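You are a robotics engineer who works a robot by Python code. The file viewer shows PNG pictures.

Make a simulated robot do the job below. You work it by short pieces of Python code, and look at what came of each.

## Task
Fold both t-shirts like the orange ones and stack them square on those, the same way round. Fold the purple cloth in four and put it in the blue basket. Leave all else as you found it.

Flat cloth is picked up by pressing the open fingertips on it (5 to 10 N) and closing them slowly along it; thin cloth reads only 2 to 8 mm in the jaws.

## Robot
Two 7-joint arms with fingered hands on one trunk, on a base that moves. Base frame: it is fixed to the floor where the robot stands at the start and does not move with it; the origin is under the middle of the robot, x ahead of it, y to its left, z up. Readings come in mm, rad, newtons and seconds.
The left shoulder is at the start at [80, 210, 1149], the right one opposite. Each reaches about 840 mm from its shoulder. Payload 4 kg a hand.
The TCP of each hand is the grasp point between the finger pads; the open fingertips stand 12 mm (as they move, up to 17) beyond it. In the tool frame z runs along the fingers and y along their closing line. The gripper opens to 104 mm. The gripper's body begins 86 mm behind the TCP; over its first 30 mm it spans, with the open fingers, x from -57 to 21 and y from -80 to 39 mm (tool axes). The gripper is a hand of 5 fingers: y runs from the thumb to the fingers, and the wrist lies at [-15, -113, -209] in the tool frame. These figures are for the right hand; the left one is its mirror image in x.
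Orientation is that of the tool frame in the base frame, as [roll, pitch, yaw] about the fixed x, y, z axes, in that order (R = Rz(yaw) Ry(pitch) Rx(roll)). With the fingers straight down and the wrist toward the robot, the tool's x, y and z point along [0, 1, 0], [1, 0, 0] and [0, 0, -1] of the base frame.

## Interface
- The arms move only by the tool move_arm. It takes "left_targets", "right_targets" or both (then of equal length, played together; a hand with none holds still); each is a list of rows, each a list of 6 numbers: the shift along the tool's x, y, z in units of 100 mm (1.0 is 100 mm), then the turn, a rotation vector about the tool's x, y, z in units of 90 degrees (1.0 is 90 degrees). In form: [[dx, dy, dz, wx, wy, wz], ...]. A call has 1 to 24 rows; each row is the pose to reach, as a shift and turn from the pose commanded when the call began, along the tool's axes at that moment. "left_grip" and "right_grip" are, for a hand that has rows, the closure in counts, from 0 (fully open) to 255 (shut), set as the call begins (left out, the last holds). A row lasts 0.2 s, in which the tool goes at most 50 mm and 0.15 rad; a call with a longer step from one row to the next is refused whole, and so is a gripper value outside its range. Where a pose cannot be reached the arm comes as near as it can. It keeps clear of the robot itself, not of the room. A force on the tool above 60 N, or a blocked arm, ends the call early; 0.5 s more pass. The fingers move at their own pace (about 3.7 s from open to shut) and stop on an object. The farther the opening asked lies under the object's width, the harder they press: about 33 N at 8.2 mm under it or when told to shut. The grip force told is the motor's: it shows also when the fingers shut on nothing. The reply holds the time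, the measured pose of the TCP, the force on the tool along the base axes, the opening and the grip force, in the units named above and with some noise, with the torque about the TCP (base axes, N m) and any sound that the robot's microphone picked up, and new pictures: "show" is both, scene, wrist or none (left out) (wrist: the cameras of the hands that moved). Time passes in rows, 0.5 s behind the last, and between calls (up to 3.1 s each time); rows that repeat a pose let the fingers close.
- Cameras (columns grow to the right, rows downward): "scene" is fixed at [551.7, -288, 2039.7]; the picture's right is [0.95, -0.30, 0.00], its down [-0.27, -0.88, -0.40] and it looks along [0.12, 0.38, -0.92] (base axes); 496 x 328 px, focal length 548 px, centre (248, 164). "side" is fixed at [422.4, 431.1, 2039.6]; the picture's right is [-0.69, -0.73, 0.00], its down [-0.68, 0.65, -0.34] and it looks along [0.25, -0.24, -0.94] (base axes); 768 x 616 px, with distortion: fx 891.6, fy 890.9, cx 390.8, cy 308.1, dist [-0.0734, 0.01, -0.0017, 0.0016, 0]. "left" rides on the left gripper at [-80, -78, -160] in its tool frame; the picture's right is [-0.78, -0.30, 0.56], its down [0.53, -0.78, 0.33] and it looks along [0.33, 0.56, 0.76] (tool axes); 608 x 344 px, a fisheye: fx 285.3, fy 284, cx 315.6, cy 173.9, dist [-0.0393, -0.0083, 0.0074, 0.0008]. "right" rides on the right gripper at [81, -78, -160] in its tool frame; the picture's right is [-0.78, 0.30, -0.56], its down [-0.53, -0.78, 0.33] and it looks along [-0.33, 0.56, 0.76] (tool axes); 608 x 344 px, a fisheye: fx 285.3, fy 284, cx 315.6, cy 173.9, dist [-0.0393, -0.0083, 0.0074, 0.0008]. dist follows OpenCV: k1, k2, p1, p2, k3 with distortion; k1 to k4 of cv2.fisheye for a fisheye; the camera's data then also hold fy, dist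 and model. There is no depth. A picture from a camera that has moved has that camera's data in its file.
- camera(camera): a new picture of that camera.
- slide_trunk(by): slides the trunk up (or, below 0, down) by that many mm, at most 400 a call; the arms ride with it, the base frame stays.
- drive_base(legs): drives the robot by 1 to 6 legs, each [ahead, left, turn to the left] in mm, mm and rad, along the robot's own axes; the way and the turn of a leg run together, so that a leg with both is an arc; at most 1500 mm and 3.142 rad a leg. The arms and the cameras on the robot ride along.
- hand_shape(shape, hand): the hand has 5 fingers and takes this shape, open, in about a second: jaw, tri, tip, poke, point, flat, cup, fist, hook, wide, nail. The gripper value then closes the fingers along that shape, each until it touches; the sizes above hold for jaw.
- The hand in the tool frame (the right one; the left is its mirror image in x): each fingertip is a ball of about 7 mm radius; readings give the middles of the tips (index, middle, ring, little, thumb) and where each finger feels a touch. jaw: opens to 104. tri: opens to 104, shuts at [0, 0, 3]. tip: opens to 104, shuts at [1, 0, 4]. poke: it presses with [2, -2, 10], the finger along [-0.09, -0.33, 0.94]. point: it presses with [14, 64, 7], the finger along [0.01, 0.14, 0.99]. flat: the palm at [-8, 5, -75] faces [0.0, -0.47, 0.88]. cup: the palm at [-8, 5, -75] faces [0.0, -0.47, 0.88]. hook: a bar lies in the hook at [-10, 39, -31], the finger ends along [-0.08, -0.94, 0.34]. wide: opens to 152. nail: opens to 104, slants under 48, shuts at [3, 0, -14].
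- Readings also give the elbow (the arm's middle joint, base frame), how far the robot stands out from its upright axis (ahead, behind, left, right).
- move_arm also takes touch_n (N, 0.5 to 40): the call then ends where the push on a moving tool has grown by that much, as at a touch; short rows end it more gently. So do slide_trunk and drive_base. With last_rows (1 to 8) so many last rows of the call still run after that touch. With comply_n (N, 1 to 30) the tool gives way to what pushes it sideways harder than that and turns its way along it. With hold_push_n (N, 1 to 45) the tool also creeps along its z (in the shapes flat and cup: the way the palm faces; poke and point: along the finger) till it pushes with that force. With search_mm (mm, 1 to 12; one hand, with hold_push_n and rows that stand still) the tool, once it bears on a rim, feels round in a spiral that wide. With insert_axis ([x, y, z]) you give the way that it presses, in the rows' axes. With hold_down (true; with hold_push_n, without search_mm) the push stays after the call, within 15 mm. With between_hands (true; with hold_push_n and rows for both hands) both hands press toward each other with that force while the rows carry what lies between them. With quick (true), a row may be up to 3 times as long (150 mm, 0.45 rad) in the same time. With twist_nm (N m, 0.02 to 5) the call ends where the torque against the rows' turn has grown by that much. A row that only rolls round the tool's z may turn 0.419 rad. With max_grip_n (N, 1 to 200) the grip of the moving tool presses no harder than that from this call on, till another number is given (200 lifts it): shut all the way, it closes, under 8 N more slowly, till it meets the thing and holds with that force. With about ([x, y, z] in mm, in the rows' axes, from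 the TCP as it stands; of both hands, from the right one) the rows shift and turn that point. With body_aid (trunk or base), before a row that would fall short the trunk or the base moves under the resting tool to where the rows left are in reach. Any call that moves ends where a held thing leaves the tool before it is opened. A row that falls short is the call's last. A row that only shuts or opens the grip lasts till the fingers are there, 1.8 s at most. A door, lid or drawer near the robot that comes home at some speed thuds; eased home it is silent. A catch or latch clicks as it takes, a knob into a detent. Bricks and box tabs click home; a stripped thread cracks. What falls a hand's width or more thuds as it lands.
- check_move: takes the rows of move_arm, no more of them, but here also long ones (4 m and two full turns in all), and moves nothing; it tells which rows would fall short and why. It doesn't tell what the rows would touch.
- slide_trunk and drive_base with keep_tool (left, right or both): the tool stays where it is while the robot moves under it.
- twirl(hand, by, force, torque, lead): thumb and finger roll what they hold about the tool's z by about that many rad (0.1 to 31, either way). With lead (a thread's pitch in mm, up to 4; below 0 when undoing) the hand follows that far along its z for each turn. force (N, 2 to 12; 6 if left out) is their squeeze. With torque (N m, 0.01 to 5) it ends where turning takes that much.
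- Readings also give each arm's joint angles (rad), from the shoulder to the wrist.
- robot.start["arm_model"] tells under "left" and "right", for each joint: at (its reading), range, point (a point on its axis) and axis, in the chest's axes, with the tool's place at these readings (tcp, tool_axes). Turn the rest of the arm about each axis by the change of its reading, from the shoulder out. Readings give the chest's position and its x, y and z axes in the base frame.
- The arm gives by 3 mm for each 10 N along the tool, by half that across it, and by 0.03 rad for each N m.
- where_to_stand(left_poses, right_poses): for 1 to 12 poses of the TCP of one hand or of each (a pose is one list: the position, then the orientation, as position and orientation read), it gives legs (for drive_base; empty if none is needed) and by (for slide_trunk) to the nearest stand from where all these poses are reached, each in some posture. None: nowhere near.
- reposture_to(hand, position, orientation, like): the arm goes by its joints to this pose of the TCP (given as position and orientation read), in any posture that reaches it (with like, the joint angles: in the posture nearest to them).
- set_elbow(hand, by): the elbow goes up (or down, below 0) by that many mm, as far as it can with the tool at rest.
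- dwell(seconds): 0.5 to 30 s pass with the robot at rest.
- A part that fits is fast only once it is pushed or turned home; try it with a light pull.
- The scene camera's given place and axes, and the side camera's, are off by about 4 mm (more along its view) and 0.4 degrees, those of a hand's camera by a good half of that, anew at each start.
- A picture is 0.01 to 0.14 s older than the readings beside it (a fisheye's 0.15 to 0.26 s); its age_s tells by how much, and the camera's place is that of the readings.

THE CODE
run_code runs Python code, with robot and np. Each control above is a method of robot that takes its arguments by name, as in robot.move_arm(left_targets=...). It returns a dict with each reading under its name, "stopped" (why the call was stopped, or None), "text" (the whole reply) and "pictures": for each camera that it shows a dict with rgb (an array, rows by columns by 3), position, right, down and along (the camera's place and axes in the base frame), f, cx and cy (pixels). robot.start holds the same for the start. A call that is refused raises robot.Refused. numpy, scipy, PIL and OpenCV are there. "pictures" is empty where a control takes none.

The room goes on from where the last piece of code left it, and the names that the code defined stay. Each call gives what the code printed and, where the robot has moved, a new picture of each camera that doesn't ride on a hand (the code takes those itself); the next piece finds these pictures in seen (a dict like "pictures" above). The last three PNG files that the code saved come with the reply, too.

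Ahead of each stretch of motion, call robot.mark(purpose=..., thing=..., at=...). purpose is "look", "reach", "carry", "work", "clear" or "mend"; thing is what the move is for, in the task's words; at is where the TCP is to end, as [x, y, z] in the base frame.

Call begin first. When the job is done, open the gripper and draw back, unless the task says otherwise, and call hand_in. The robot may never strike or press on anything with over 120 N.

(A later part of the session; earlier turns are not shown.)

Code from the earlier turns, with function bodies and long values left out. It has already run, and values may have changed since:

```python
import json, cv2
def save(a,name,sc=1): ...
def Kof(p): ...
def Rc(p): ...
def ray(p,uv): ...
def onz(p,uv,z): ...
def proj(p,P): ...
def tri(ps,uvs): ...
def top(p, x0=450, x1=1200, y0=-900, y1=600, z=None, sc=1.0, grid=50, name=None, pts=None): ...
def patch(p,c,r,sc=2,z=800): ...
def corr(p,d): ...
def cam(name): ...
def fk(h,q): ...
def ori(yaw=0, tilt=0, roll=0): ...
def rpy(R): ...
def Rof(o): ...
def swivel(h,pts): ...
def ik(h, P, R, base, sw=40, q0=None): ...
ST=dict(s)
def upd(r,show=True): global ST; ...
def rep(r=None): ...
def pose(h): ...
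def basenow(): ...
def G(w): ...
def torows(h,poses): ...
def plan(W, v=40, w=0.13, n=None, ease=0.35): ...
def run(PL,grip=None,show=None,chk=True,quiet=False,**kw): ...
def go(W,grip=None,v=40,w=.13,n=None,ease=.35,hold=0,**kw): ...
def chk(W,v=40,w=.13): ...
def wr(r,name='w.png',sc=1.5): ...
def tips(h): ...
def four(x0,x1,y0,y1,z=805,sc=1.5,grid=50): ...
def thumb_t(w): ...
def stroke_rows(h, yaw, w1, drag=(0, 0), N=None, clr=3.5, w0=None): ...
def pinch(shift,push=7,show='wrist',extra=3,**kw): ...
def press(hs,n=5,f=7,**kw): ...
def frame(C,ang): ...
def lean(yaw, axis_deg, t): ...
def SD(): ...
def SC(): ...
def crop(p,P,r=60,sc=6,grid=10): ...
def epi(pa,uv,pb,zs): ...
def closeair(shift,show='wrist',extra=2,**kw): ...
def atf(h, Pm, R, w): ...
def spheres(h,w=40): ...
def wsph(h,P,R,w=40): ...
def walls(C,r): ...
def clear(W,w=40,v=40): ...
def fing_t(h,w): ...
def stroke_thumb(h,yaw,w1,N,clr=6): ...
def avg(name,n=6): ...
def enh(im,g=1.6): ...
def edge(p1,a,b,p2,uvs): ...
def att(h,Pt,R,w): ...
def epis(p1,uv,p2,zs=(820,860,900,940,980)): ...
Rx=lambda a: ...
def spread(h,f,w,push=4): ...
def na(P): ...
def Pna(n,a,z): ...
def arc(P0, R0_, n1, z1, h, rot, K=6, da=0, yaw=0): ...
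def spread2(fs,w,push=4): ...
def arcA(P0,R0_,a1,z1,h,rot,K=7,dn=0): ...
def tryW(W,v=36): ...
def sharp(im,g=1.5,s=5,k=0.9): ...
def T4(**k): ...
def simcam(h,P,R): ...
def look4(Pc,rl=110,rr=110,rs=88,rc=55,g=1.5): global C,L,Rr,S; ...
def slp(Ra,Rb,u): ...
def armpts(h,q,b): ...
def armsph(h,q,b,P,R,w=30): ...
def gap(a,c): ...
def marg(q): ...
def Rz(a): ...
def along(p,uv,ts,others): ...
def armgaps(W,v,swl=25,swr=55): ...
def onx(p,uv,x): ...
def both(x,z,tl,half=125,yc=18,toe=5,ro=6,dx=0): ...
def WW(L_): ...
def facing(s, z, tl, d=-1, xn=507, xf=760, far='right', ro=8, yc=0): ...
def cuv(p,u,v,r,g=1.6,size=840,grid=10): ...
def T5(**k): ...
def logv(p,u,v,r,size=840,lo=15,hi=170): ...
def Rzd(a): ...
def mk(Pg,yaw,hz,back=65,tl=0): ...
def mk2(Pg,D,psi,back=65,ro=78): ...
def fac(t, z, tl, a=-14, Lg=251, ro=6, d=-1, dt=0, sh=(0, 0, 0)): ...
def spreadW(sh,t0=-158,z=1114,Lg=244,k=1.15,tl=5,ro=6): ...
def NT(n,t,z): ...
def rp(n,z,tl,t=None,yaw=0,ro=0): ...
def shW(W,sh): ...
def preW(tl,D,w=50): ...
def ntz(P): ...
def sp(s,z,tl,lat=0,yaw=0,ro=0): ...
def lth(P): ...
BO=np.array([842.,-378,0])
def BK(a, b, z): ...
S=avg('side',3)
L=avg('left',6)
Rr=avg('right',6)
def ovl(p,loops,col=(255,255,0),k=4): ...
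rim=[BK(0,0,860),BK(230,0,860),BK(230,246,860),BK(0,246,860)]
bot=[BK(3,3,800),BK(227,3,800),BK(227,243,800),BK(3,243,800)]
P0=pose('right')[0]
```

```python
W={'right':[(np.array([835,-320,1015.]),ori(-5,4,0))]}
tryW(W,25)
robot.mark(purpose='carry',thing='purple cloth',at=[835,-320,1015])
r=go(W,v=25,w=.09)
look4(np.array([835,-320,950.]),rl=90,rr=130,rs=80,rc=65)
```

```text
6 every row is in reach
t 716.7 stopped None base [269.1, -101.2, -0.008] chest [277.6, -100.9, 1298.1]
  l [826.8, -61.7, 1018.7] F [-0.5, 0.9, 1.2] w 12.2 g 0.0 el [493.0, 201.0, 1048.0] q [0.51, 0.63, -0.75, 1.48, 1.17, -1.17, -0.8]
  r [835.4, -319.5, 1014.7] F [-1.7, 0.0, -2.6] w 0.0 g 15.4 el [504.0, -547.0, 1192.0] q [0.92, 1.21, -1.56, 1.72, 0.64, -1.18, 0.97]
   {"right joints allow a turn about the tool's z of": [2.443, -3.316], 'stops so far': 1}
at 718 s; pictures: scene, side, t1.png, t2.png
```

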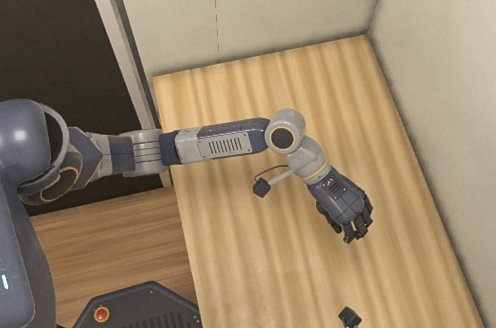

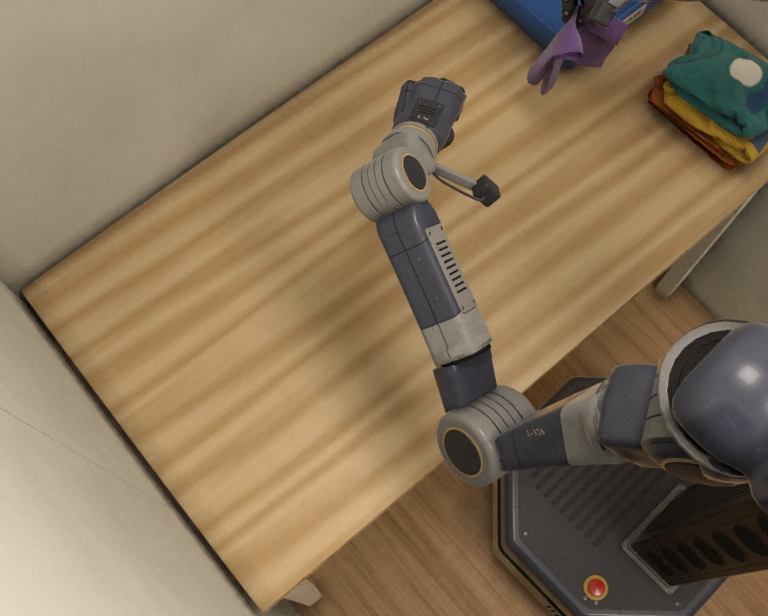

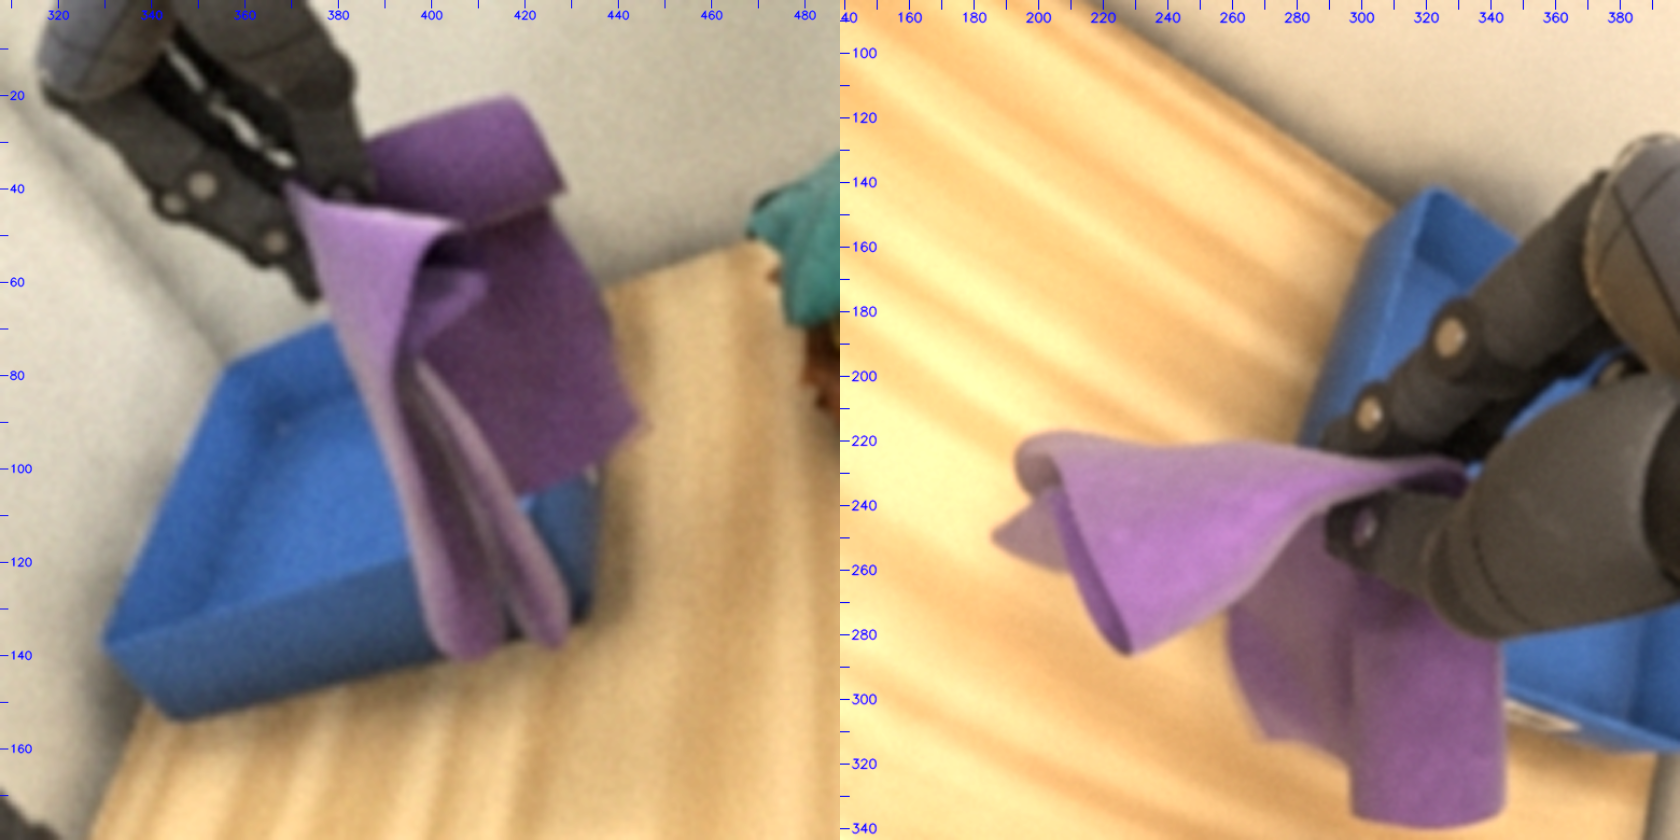

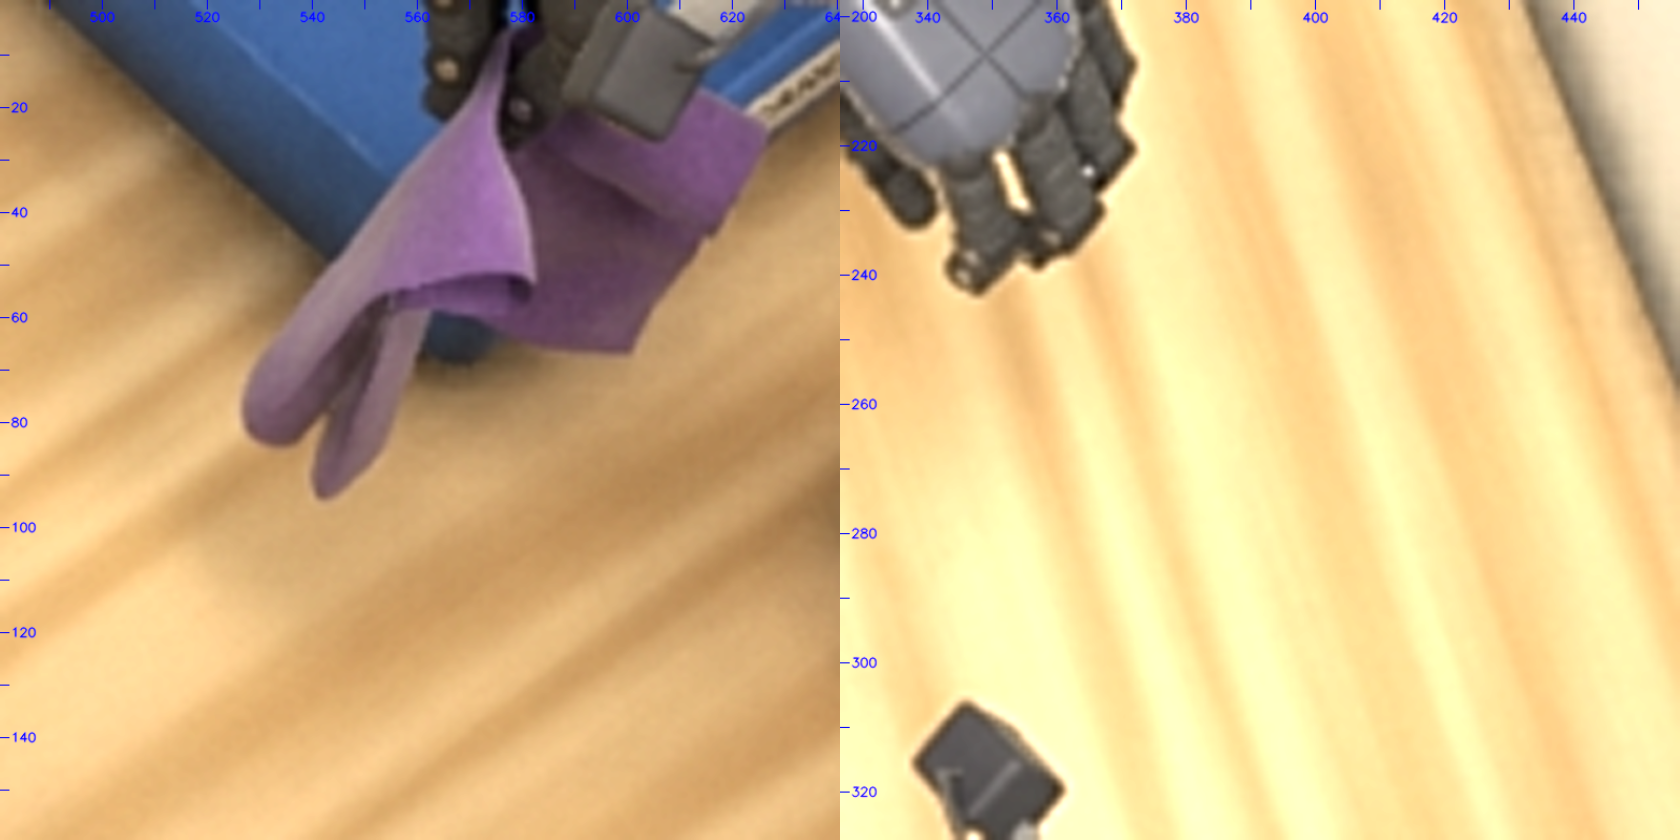

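```python
P0=pose('right')[0]
for k in [dict(L=(427,138.5),R=(185.5,250),S=(542.5,94.5)),dict(L=(405,141),S=(533,84.5)),dict(L=(446.5,91),R=(270,313),S=(601,66.5)),dict(L=(407,49),R=(228,286),S=(582,54)),dict(L=(429,40),R=(298,334),S=(616,44.5)),dict(L=(418,20),R=(344,333),S=(627,23))]:
    X=T5(**k);print('   rel',(X-P0).round(0))
q=np.array(ST['right_joint angles']);print('swivel',swivel('right',fk('right',q)[2]));b=basenow();print(b)
poses=[(P0,ori(-5,4,0)),(BK(80,70,1010),ori(-4,6,0)),(BK(160,120,1000),ori(-4,10,0)),(BK(185,120,950),ori(-4,12,0)),(BK(160,120,905),ori(-4,18,0)),(BK(120,120,860),ori(-4,22,0)),(BK(88,120,822),ori(-4,22,0)),(BK(88,120,980),ori(-4,18,0))]
for sw in(35,50,68):
    qq=q;o=[]
    for P,R in poses:
        qq,e,el,s=ik('right',P,R,b,sw,qq);o.append((round(e),round(marg(qq),2),float(round(qq[3],2)),el.round().astype(int).tolist()))
    print('  ',sw,o)
tryW({'right':poses[1:]})
```

```text
{'L': (427, 138.5), 'R': (185.5, 250), 'S': (542.5, 94.5)} [ 810. -259.  899.] [2.1 0.7 2.8] to right grip 132.0 {'C': [362.0, 343.0]}
   rel [ -26.   60. -115.]
{'L': (405, 141), 'S': (533, 84.5)} [ 828. -248.  918.] [6.9 6.9] to right grip 121.0 {'R': [184.0, 224.0], 'C': [371.0, 333.0]}
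   rel [ -7.  72. -97.]
{'L': (446.5, 91), 'R': (270, 313), 'S': (601, 66.5)} [ 782. -364.  894.] [0.2 0.7 0.8] to right grip 140.0 {'C': [368.0, 403.0]}
   rel [ -54.  -45. -121.]
{'L': (407, 49), 'R': (228, 286), 'S': (582, 54)} [ 775. -274. 1020.] [2.2 0.5 2.1] to right grip 75.0 {'C': [361.0, 351.0]}
   rel [-60.  45.   5.]
{'L': (429, 40), 'R': (298, 334), 'S': (616, 44.5)} [ 761. -340.  994.] [0.7 0.4 1. ] to right grip 80.0 {'C': [364.0, 392.0]}
   rel [-74. -20. -21.]
{'L': (418, 20), 'R': (344, 333), 'S': (627, 23)} [ 765. -359. 1020.] [1.5 1.7 0.4] to right grip 81.0 {'C': [374.0, 403.0]}
   rel [-70. -40.   5.]
swivel 73.68294917280272
(269.1, -101.2, -0.008, 1298.1)
   35 [(0, 0.6, 1.68, [479, -453, 1068]), (0, 0.88, 1.22, [501, -479, 1101]), (0, 0.66, 0.7, [550, -470, 1145]), (0, 0.36, 0.39, [571, -449, 1153]), (0, 0.54, 0.58, [528, -454, 1105]), (0, 0.68, 0.71, [480, -453, 1068]), (0, 0.71, 0.74, [453, -448, 1052]), (0, 0.95, 1.2, [456, -484, 1077])]
   50 [(0, 0.67, 1.68, [487, -499, 1109]), (0, 0.97, 1.22, [496, -515, 1134]), (0, 0.66, 0.7, [546, -494, 1166]), (0, 0.36, 0.39, [569, -464, 1166]), (0, 0.54, 0.58, [527, -476, 1122]), (0, 0.68, 0.71, [480, -479, 1087]), (0, 0.71, 0.74, [455, -476, 1070]), (0, 0.85, 1.2, [451, -521, 1108])]
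   68 [(0, 0.79, 1.68, [500, -537, 1170]), (0, 0.95, 1.22, [495, -547, 1183]), (0, 0.66, 0.7, [545, -514, 1198]), (0, 0.36, 0.39, [570, -478, 1187]), (0, 0.54, 0.58, [531, -496, 1148]), (0, 0.68, 0.71, [488, -505, 1115]), (0, 0.71, 0.74, [464, -503, 1097]), (0, 0.8, 1.2, [452, -555, 1155])]
22 every row is in reach
at 718 s; pictures: scene, side
```

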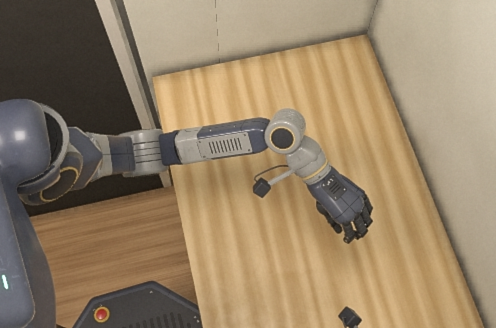

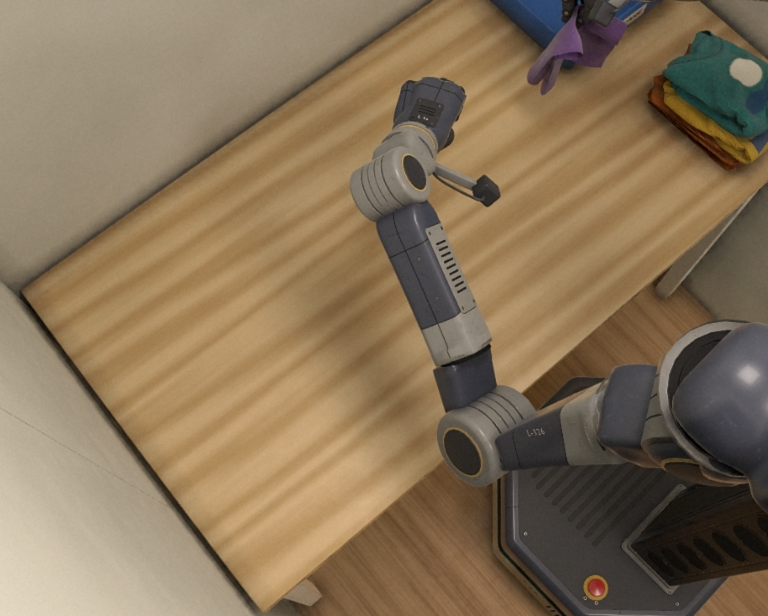

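```python
L=avg('left',6);Rr=avg('right',6)
wl=[(1128+0.063*y,y,800) for y in(100,-680)];wr=[(x,-652-0.058*(x-630),800) for x in(520,1085)]
rim=[BK(0,0,860),BK(230,0,860),BK(230,246,860),BK(0,246,860)]
save(ovl(L,[rim,wl,wr],k=5)[0:1300,1300:2700],'t1.png');save(ovl(Rr,[rim,wl,wr],k=4)[200:,700:2000],'t2.png')
for a,z,t in[(205,1005,14),(205,935,14),(210,935,20),(52,822,4),(60,822,10)]:
    Cs,rs=wsph('right',BK(a,118,z),ori(-4,t,0),0)
    loc=np.c_[(Cs-BO)@(BK(1,0,0)-BK(0,0,0)),Cs[:,2]]
    d=lambda a0:(np.hypot(loc[:,0]-a0,np.maximum(loc[:,1]-862,0))-rs).min()
    print(a,z,t,np.round(walls(Cs,rs)),'near rim',round(d(4)),'far rim',round(d(226)))
```

```text
205 1005 14 [ 30. 921.  96.] near rim 221 far rim 131
205 935 14 [ 30. 921.  96.] near rim 176 far rim 62
210 935 20 [ 28. 921.  96.] near rim 168 far rim 62
52 822 4 [174. 920.  96.] near rim -2 far rim 138
60 822 10 [172. 920.  96.] near rim -4 far rim 136
at 718 s; pictures: t1.png, t2.png
```

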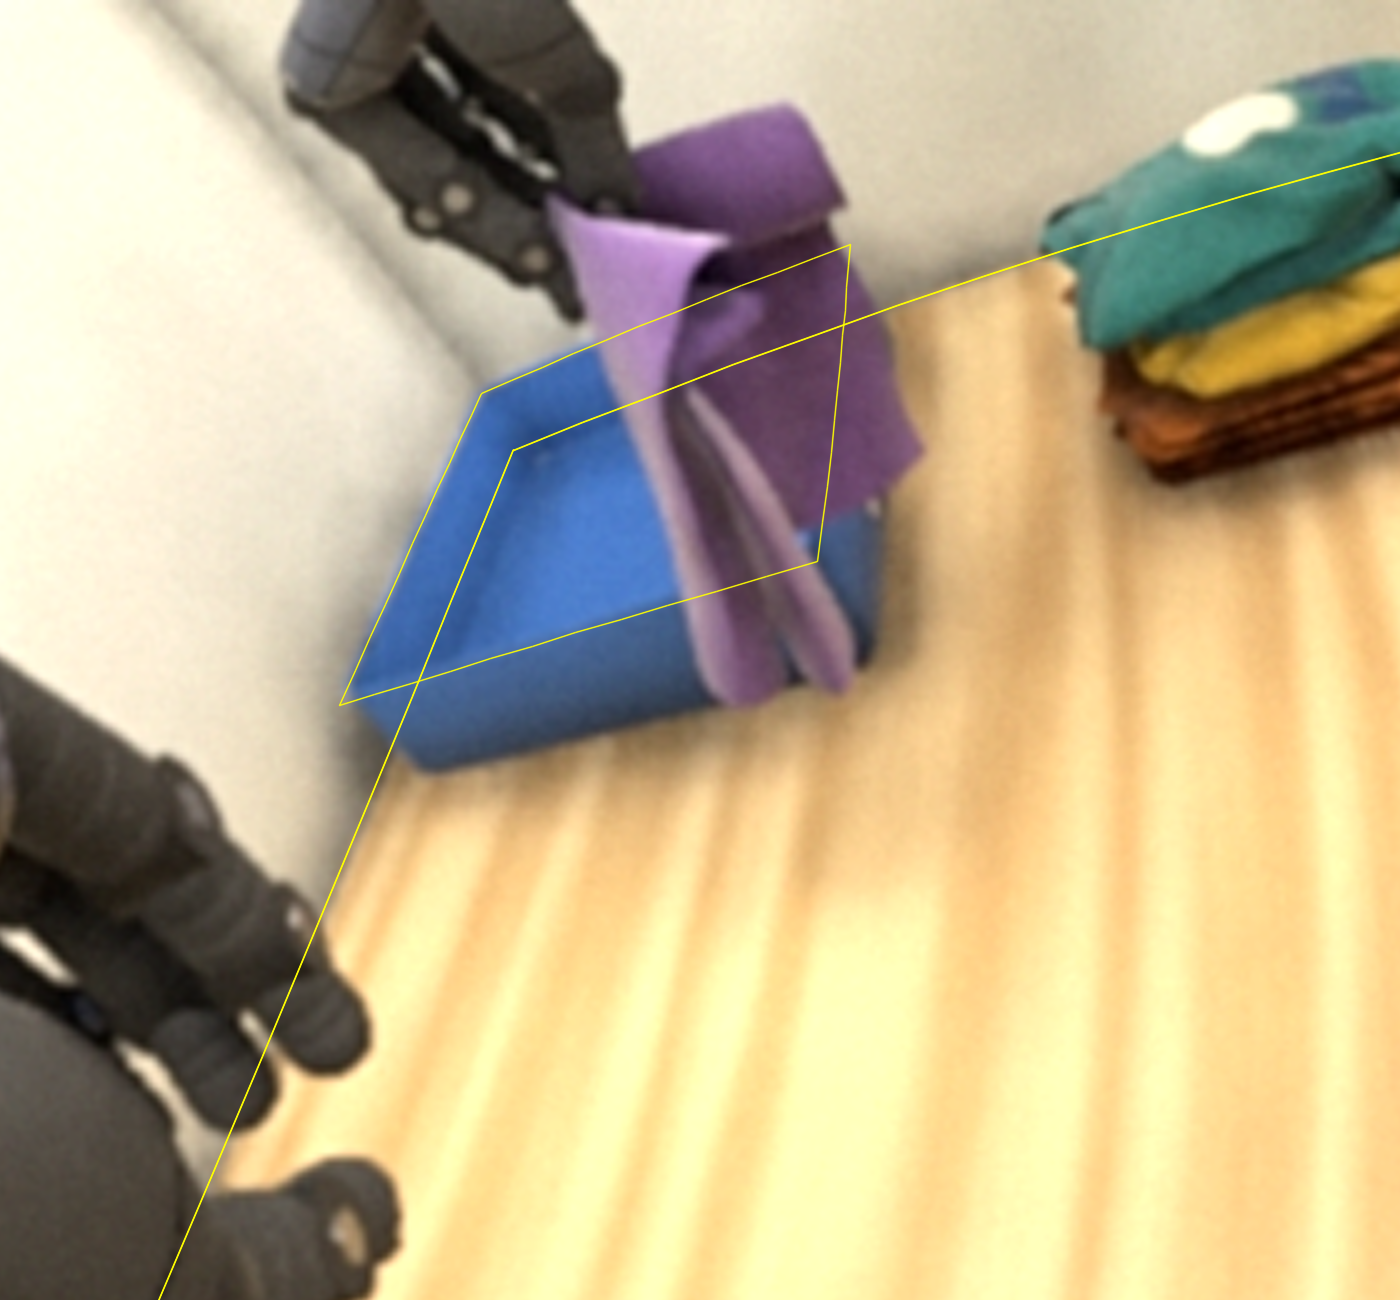

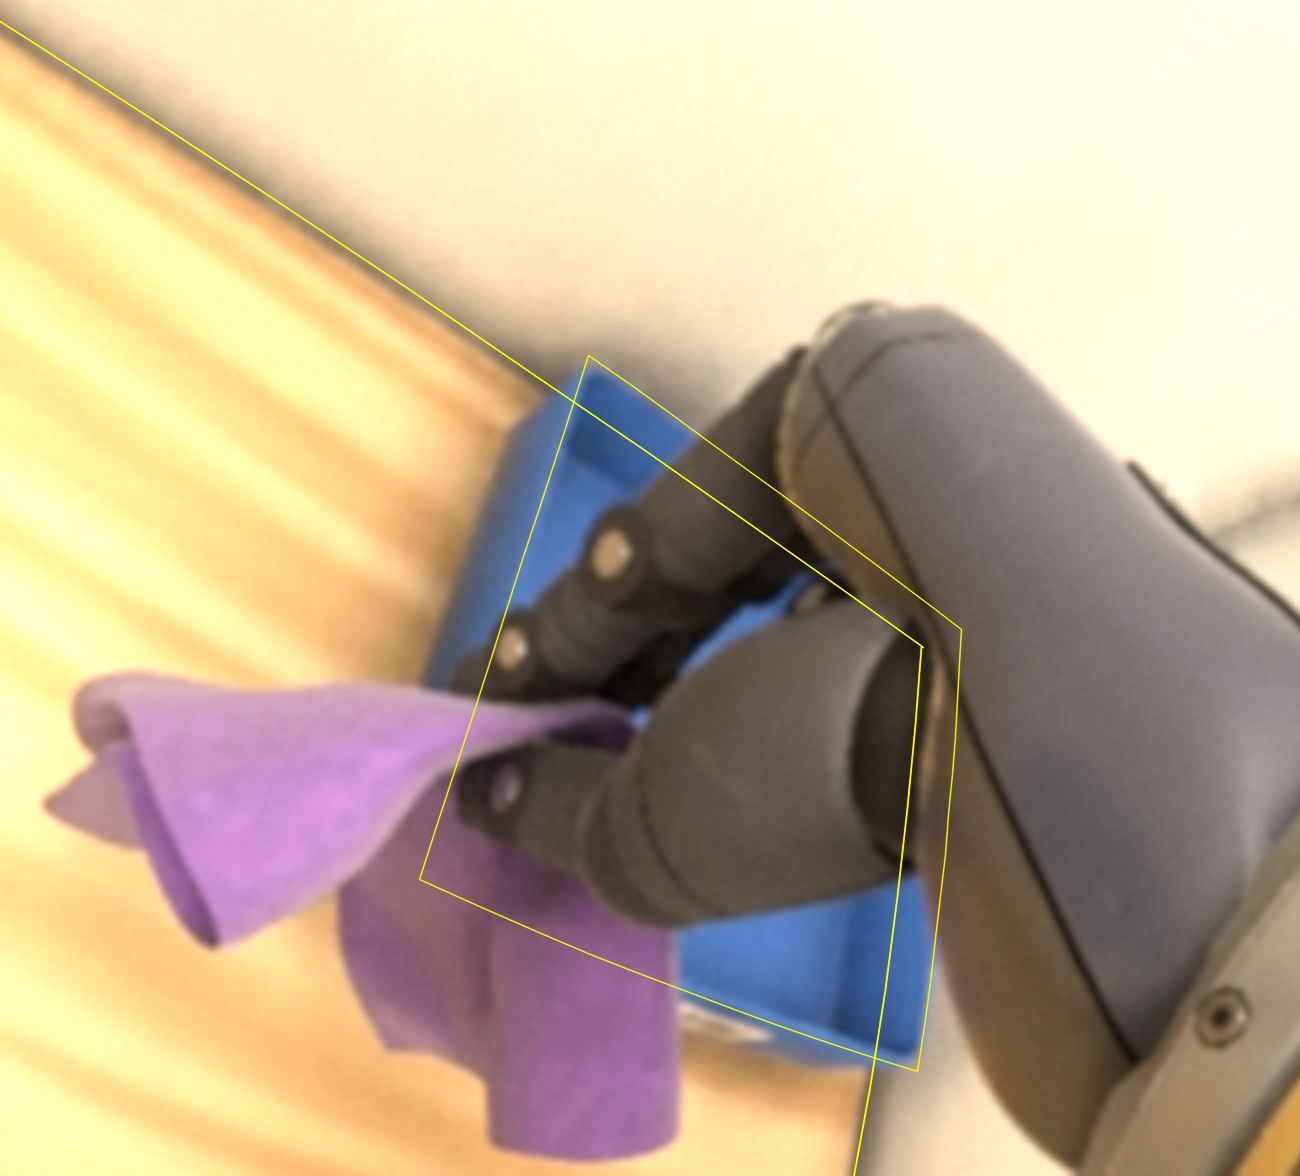

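```python
P0,R0_=pose('right')
for uv in[(317,13),(320,20),(341,42),(361,55)]:
    d=ray(L,[uv]);d=np.array(d).reshape(-1,3)[-1] if not isinstance(d,tuple) else np.array(d[-1]).reshape(-1,3)[0]
    o=np.array(L['position'])
    for xt in(10,-30):
        s=(xt-(o-P0)@R0_[:,0])/(d@R0_[:,0]);print(uv,((o+s*d-P0)@R0_).round(0),end='  ')
    print()
robot.mark(purpose='carry',thing='purple cloth',at=BK(200,118,1005).round().tolist())
r=upd(robot.set_elbow(hand='right',by=-105))
```

```text
(317, 13) [ 10.  28. -88.]  (317, 13) [-30.  52. -82.]  
(320, 20) [ 10.  31. -78.]  (320, 20) [-30.  55. -71.]  
(341, 42) [ 10.  25. -38.]  (341, 42) [-30.  49. -26.]  
(361, 55) [ 10.  11. -10.]  (361, 55) [-30.  33.   5.]  
t 719.0 stopped None base [269.1, -101.3, -0.008] chest [277.2, -100.3, 1298.5]
  l [826.5, -61.3, 1019.0] F [-1.1, 1.2, 1.7] w 12.2 g 0.0 el [493.0, 201.0, 1048.0] q [0.51, 0.63, -0.75, 1.48, 1.17, -1.17, -0.8]
  r [835.1, -319.7, 1014.9] F [-2.0, 0.3, 0.0] w 0.0 g 15.5 el [483.0, -489.0, 1095.0] q [0.84, 0.85, -1.21, 1.72, 0.41, -1.37, 0.64]
   {'stops so far': 1}
at 719 s; pictures: scene, side
```

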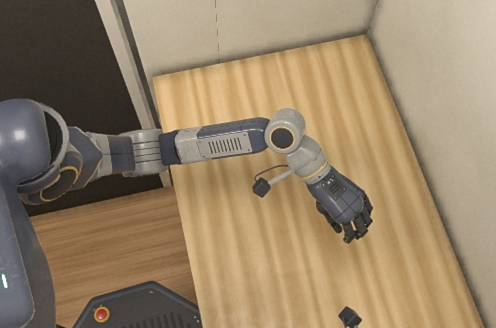

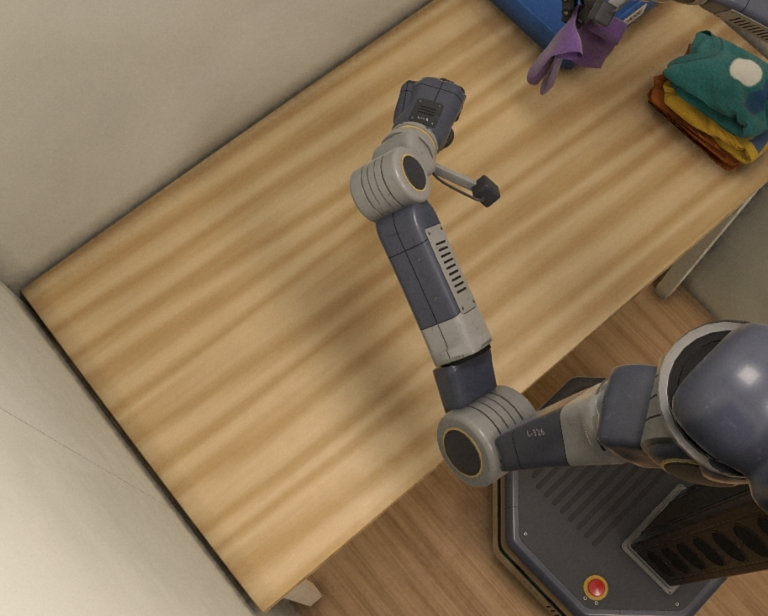

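```python
W={'right':[(BK(120,75,1012),ori(-3,9,0)),(BK(202,118,1005),ori(-2,13,0))]}
tryW(W,28)
r=go(W,v=28,w=.09,ease=.5)
if not r['stopped'] and ST['right_elbow'][1]>-545:
    robot.mark(purpose='carry',thing='purple cloth',at=BK(202,118,945).round().tolist())
    r=upd(robot.slide_trunk(by=-60))
def lookB(Pc,rl=55,rr=130,g=1.7):
    global L,Rr
    L=avg('left',6);Rr=avg('right',5)
    u,v=proj(L,Pc)[0];a=cuv(L,int(u),int(v),rl,g+.2);u,v=proj(Rr,Pc)[0];b=cuv(Rr,int(u),int(v),rr,g)
    save(np.hstack([a,b]),'t1.png')
lookB(BK(170,118,880))
```

```text
10 every row is in reach
t 722.2 stopped None base [269.1, -101.2, -0.008] chest [277.7, -101.2, 1297.7]
  l [826.3, -61.9, 1019.0] F [-0.5, 2.5, 1.7] w 12.2 g 0.1 el [493.0, 201.0, 1047.0] q [0.51, 0.63, -0.75, 1.48, 1.17, -1.17, -0.8]
  r [1036.4, -509.2, 1005.0] F [-0.6, -0.4, 1.3] w 0.0 g 15.7 el [578.0, -473.0, 1183.0] q [0.56, 1.22, -0.89, 0.48, 1.03, -0.68, -0.28]
   {"right joints allow a turn about the tool's z of": [1.047, -0.175], 'stops so far': 1}
t 723.6 stopped None base [269.1, -101.3, -0.008] chest [277.6, -101.0, 1237.7]
  l [826.2, -61.5, 959.6] F [-1.4, 1.2, 1.3] w 12.2 g 0.1 el [493.0, 202.0, 987.0] q [0.51, 0.63, -0.75, 1.48, 1.17, -1.17, -0.8]
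  r [1036.6, -509.9, 945.0] F [-0.8, -0.7, -0.8] w 0.0 g 15.9 el [578.0, -474.0, 1124.0] q [0.56, 1.22, -0.91, 0.47, 1.05, -0.67, -0.28]
   {'stops so far': 1}
at 725 s; pictures: scene, side, t1.png
```

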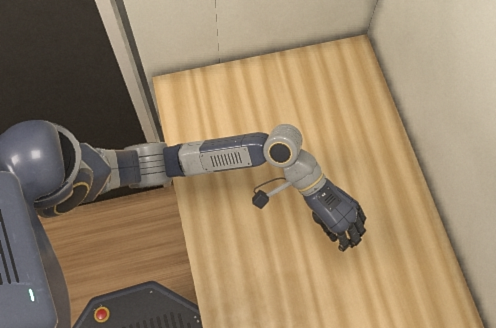

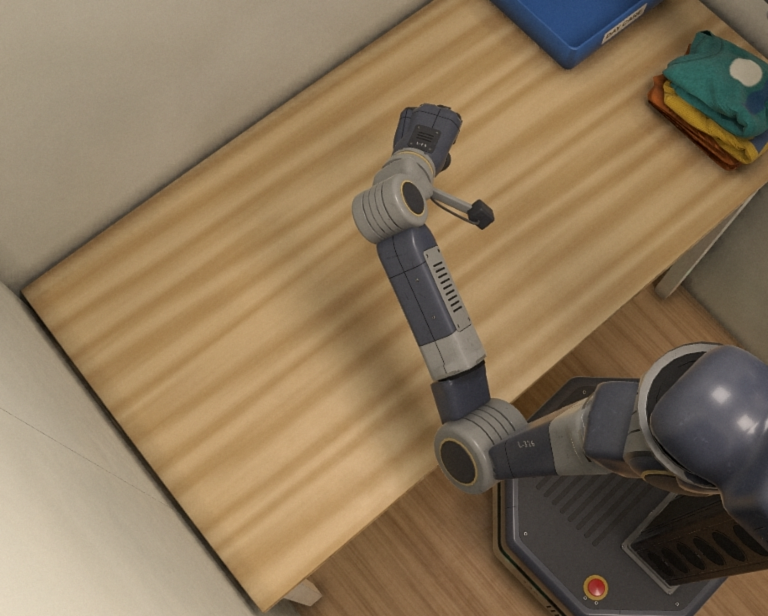

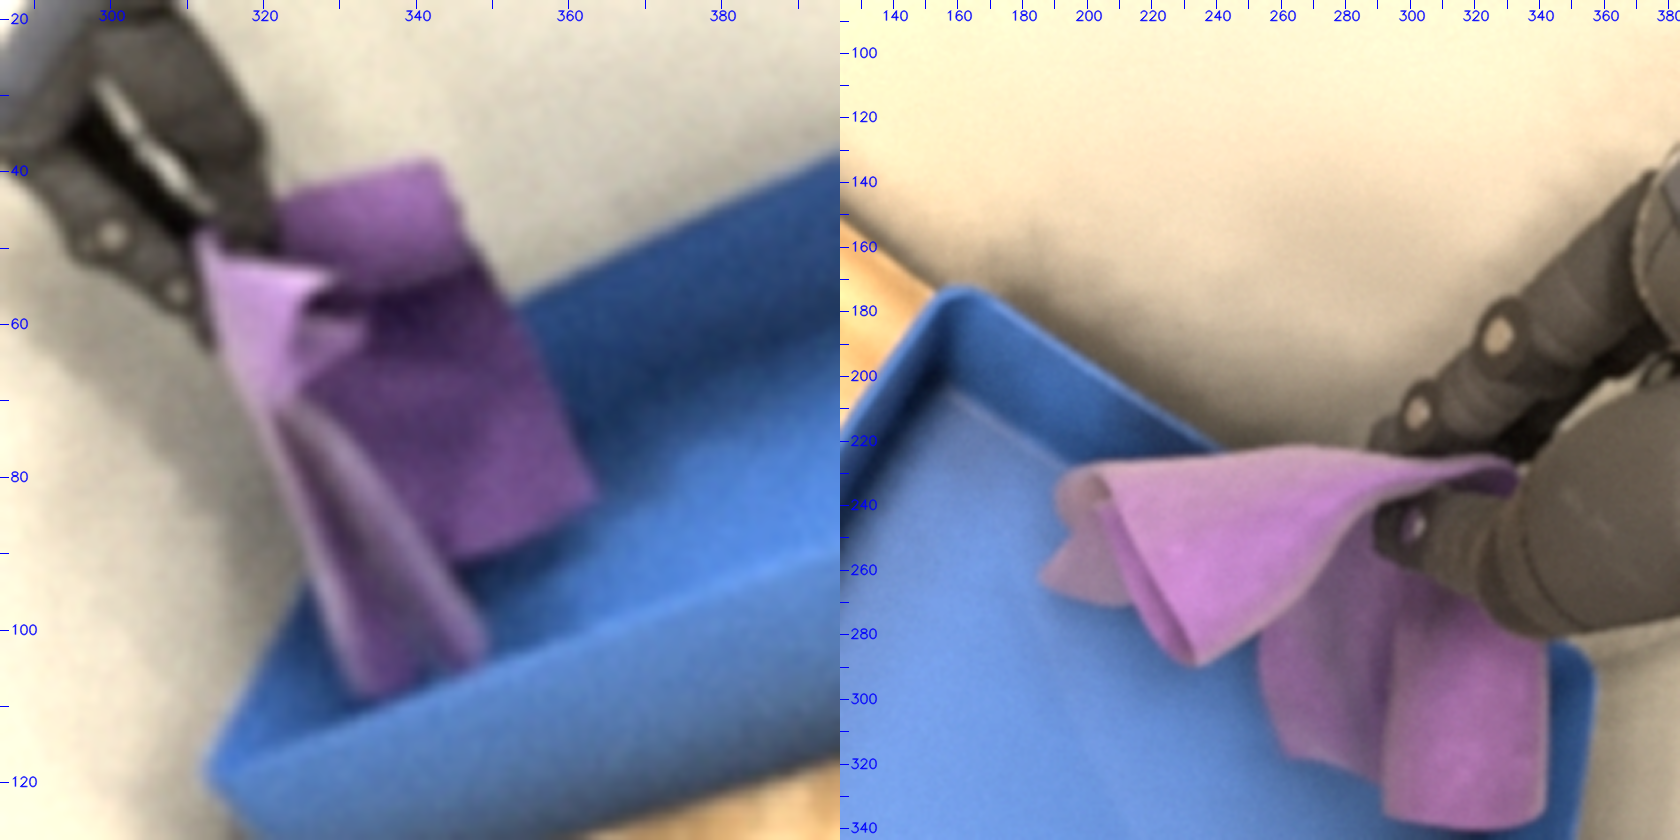

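```python
def abz(P):
    P=np.atleast_2d(P);ea=BK(1,0,0)-BK(0,0,0);eb=BK(0,1,0)-BK(0,0,0)
    return np.c_[(P-BO)@ea,(P-BO)@eb,P[:,2]].round(0)
for k in [dict(L=(349,104.5),R=(185,262)),dict(L=(333,108.5),R=(190.5,238)),dict(L=(363.5,82.5),R=(263,317)),dict(L=(329,53.5),R=(234,289.5)),dict(L=(347,52),R=(292,334)),dict(L=(342,38.5),R=(341,333)),dict(L=(312.3,118),R=(160,172))]:
    X,e=tri([L,Rr],[k['L'],k['R']]);print(k,abz(X),np.round(e,1))
print(abz(onz(Rr,[(160,172),(200,196),(240,221),(356,288),(130,208)],860)))
for z in(802,806,810):print(z,abz(onz(Rr,[(157,204),(193,227)],z)).tolist())
```

```text
{'L': (349, 104.5), 'R': (185, 262)} [[175.  67. 828.]] [2.8 2.8]
{'L': (333, 108.5), 'R': (190.5, 238)} [[201.  57. 838.]] [3.9 3.9]
{'L': (363.5, 82.5), 'R': (263, 317)} [[166. 161. 819.]] [0.5 0.5]
{'L': (329, 53.5), 'R': (234, 289.5)} [[137.  83. 947.]] [1.3 1.3]
{'L': (347, 52), 'R': (292, 334)} [[136. 141. 914.]] [1.6 1.6]
{'L': (342, 38.5), 'R': (341, 333)} [[139. 162. 941.]] [0.6 0.6]
{'L': (312.3, 118), 'R': (160, 172)} [[222.   5. 865.]] [0.7 0.7]
[[225.   3. 860.]
 [229.  47. 860.]
 [230.  91. 860.]
 [227. 241. 860.]
 [179.   1. 860.]]
802 [[226.0, 12.0, 802.0], [227.0, 59.0, 802.0]]
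806 [[224.0, 12.0, 806.0], [225.0, 58.0, 806.0]]
810 [[222.0, 13.0, 810.0], [223.0, 58.0, 810.0]]
at 725 s; pictures: none, as the robot has not moved
```

```python
W={'right':[(BK(200,126,926),ori(-1,16,0)),(BK(178,116,916),ori(-2,18,0)),(BK(150,113,908),ori(-3,20,0)),(BK(120,113,888),ori(-4,22,0))]}
tryW(W,12)
robot.mark(purpose='carry',thing='purple cloth',at=BK(64,113,822).round().tolist())
r=go(W,v=12,w=.06,ease=.3)
lookB(BK(140,118,850))
```

```text
11 every row is in reach
t 728.0 stopped None base [269.1, -101.2, -0.008] chest [277.1, -101.0, 1238.0]
  l [826.4, -61.7, 959.0] F [-1.5, 1.4, 1.4] w 12.2 g 0.1 el [493.0, 201.0, 988.0] q [0.51, 0.63, -0.75, 1.48, 1.17, -1.17, -0.8]
  r [953.9, -497.1, 887.6] F [-1.2, 0.4, 0.0] w 0.0 g 16.2 el [467.0, -486.0, 1022.0] q [0.9, 0.8, -1.0, 1.07, 0.66, -0.55, -0.02]
   {"right joints allow a turn about the tool's z of": [2.094, -1.222], 'stops so far': 1}
at 728 s; pictures: scene, side, t1.png
```

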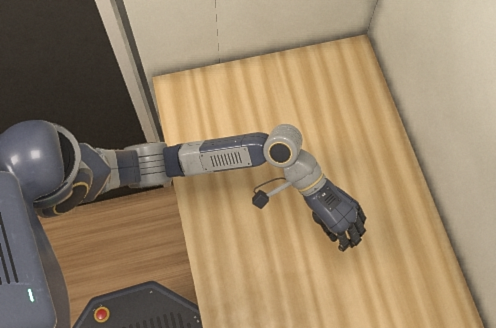

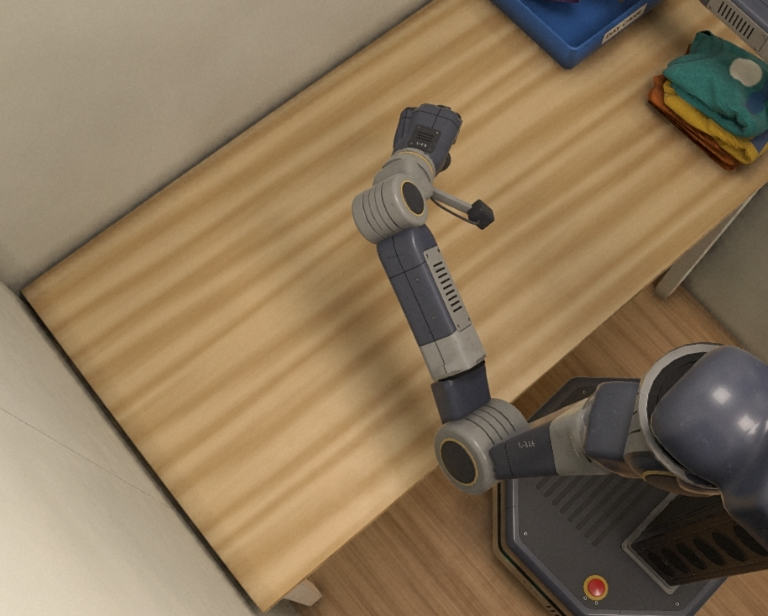

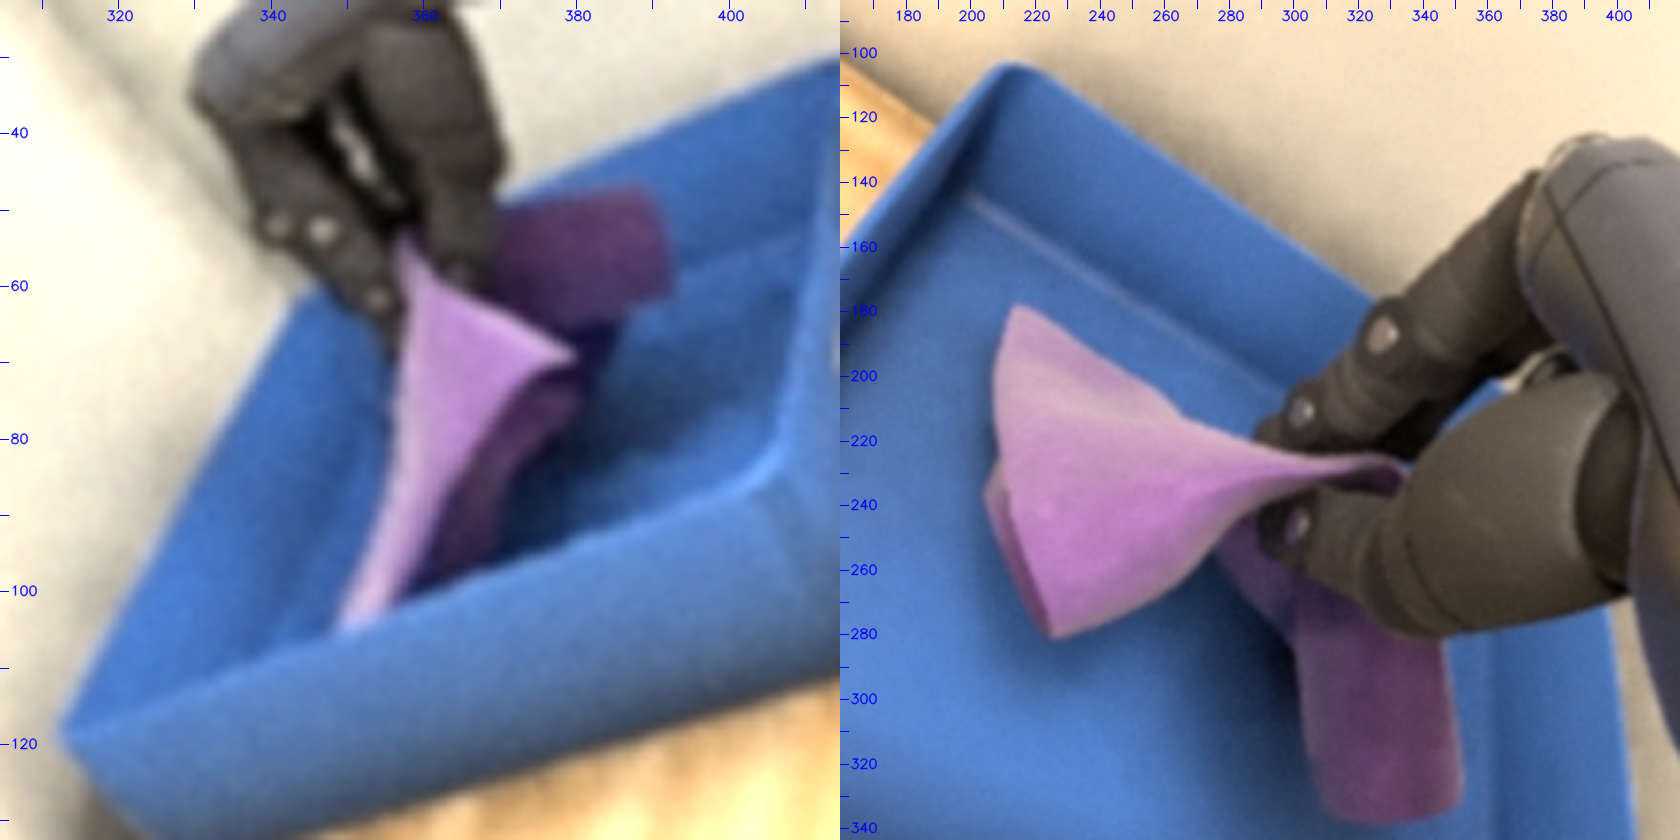

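```python
print(abz(onz(Rr,[(215,178),(256,203)],815)),abz(onz(Rr,[(277,255),(298,280)],806)))
for k in [dict(L=(380,69.5),R=(226,281)),dict(L=(392.5,61),R=(310,336)),dict(L=(389,47),R=(352,328))]:
    X,e=tri([L,Rr],[k['L'],k['R']]);print(k,abz(X),np.round(e,1))
def rimgap(P,R,w=0):
    Cs,rs=wsph('right',P,R,w);loc=abz(Cs)
    return (np.hypot(loc[:,0]-4,np.maximum(loc[:,2]-864,0))-rs).min().round(0)
for a in(66,72,80):
    print(a,[(t,float(rimgap(BK(a,113,z),ori(-4,t,0))),float(rimgap(BK(a,113,z),ori(-4,t,0),22))) for t,z in((5,822),(10,822),(15,822),(20,822))])
P0,R0_=pose('right')
for uv in[(370.5,44),(368,30),(364,23),(368.5,55)]:
    d=ray(L,[uv]);d=np.array(d).reshape(-1,3)[-1] if not isinstance(d,tuple) else np.array(d[-1]).reshape(-1,3)[0]
    o=np.array(L['position']);s=(0-(o-P0)@R0_[:,0])/(d@R0_[:,0]);print(uv,((o+s*d-P0)@R0_).round(0))
```

```text
[[186.  46. 815.]
 [186.  94. 815.]] [[148. 132. 806.]
 [131. 159. 806.]]
{'L': (380, 69.5), 'R': (226, 281)} [[ 60.  70. 874.]] [0.4 0.4]
{'L': (392.5, 61), 'R': (310, 336)} [[ 61. 148. 846.]] [1.8 1.8]
{'L': (389, 47), 'R': (352, 328)} [[ 59. 163. 874.]] [2.3 2.3]
66 [(5, 6.0, 3.0), (10, 1.0, -4.0), (15, -5.0, -8.0), (20, -8.0, -12.0)]
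72 [(5, 11.0, 8.0), (10, 6.0, 2.0), (15, 1.0, -2.0), (20, -2.0, -6.0)]
80 [(5, 19.0, 16.0), (10, 14.0, 10.0), (15, 9.0, 6.0), (20, 6.0, 2.0)]
(370.5, 44) [  0. -40. -46.]
(368, 30) [ -0. -43. -78.]
(364, 23) [  0. -39. -94.]
(368.5, 55) [  0. -30. -21.]
at 728 s; pictures: none, as the robot has not moved
```

```python
L=avg('left',10);Rr=avg('right',10);S=avg('side',4)
def gam(im,g=.6,k=1.25): return np.clip(255*k*(im/255.)**g,0,255).astype(np.uint8)
a=cuv({**L,'rgb':gam(L['rgb'])},372,76,34,1.0);b=cuv({**Rr,'rgb':gam(Rr['rgb'])},305,285,55,1.0)
save(np.hstack([a,b]),'t1.png')
save(cuv({**S,'rgb':gam(S['rgb'])},570,30,50,1.0),'t2.png')
for P in[BK(131,159,806),BK(148,132,806),BK(166,161,806),BK(180,185,806),BK(186,46,815)]:print(abz(P),proj(L,P).round(0),proj(Rr,P).round(0))
```

```text
[[131. 159. 806.]] [[378.  82.]] [[298. 280.]]
[[148. 132. 806.]] [[370.  91.]] [[277. 255.]]
[[166. 161. 806.]] [[366.  86.]] [[303. 253.]]
[[180. 185. 806.]] [[364.  83.]] [[321. 252.]]
[[186.  46. 815.]] [[345. 116.]] [[215. 178.]]
at 728 s; pictures: t1.png, t2.png
```

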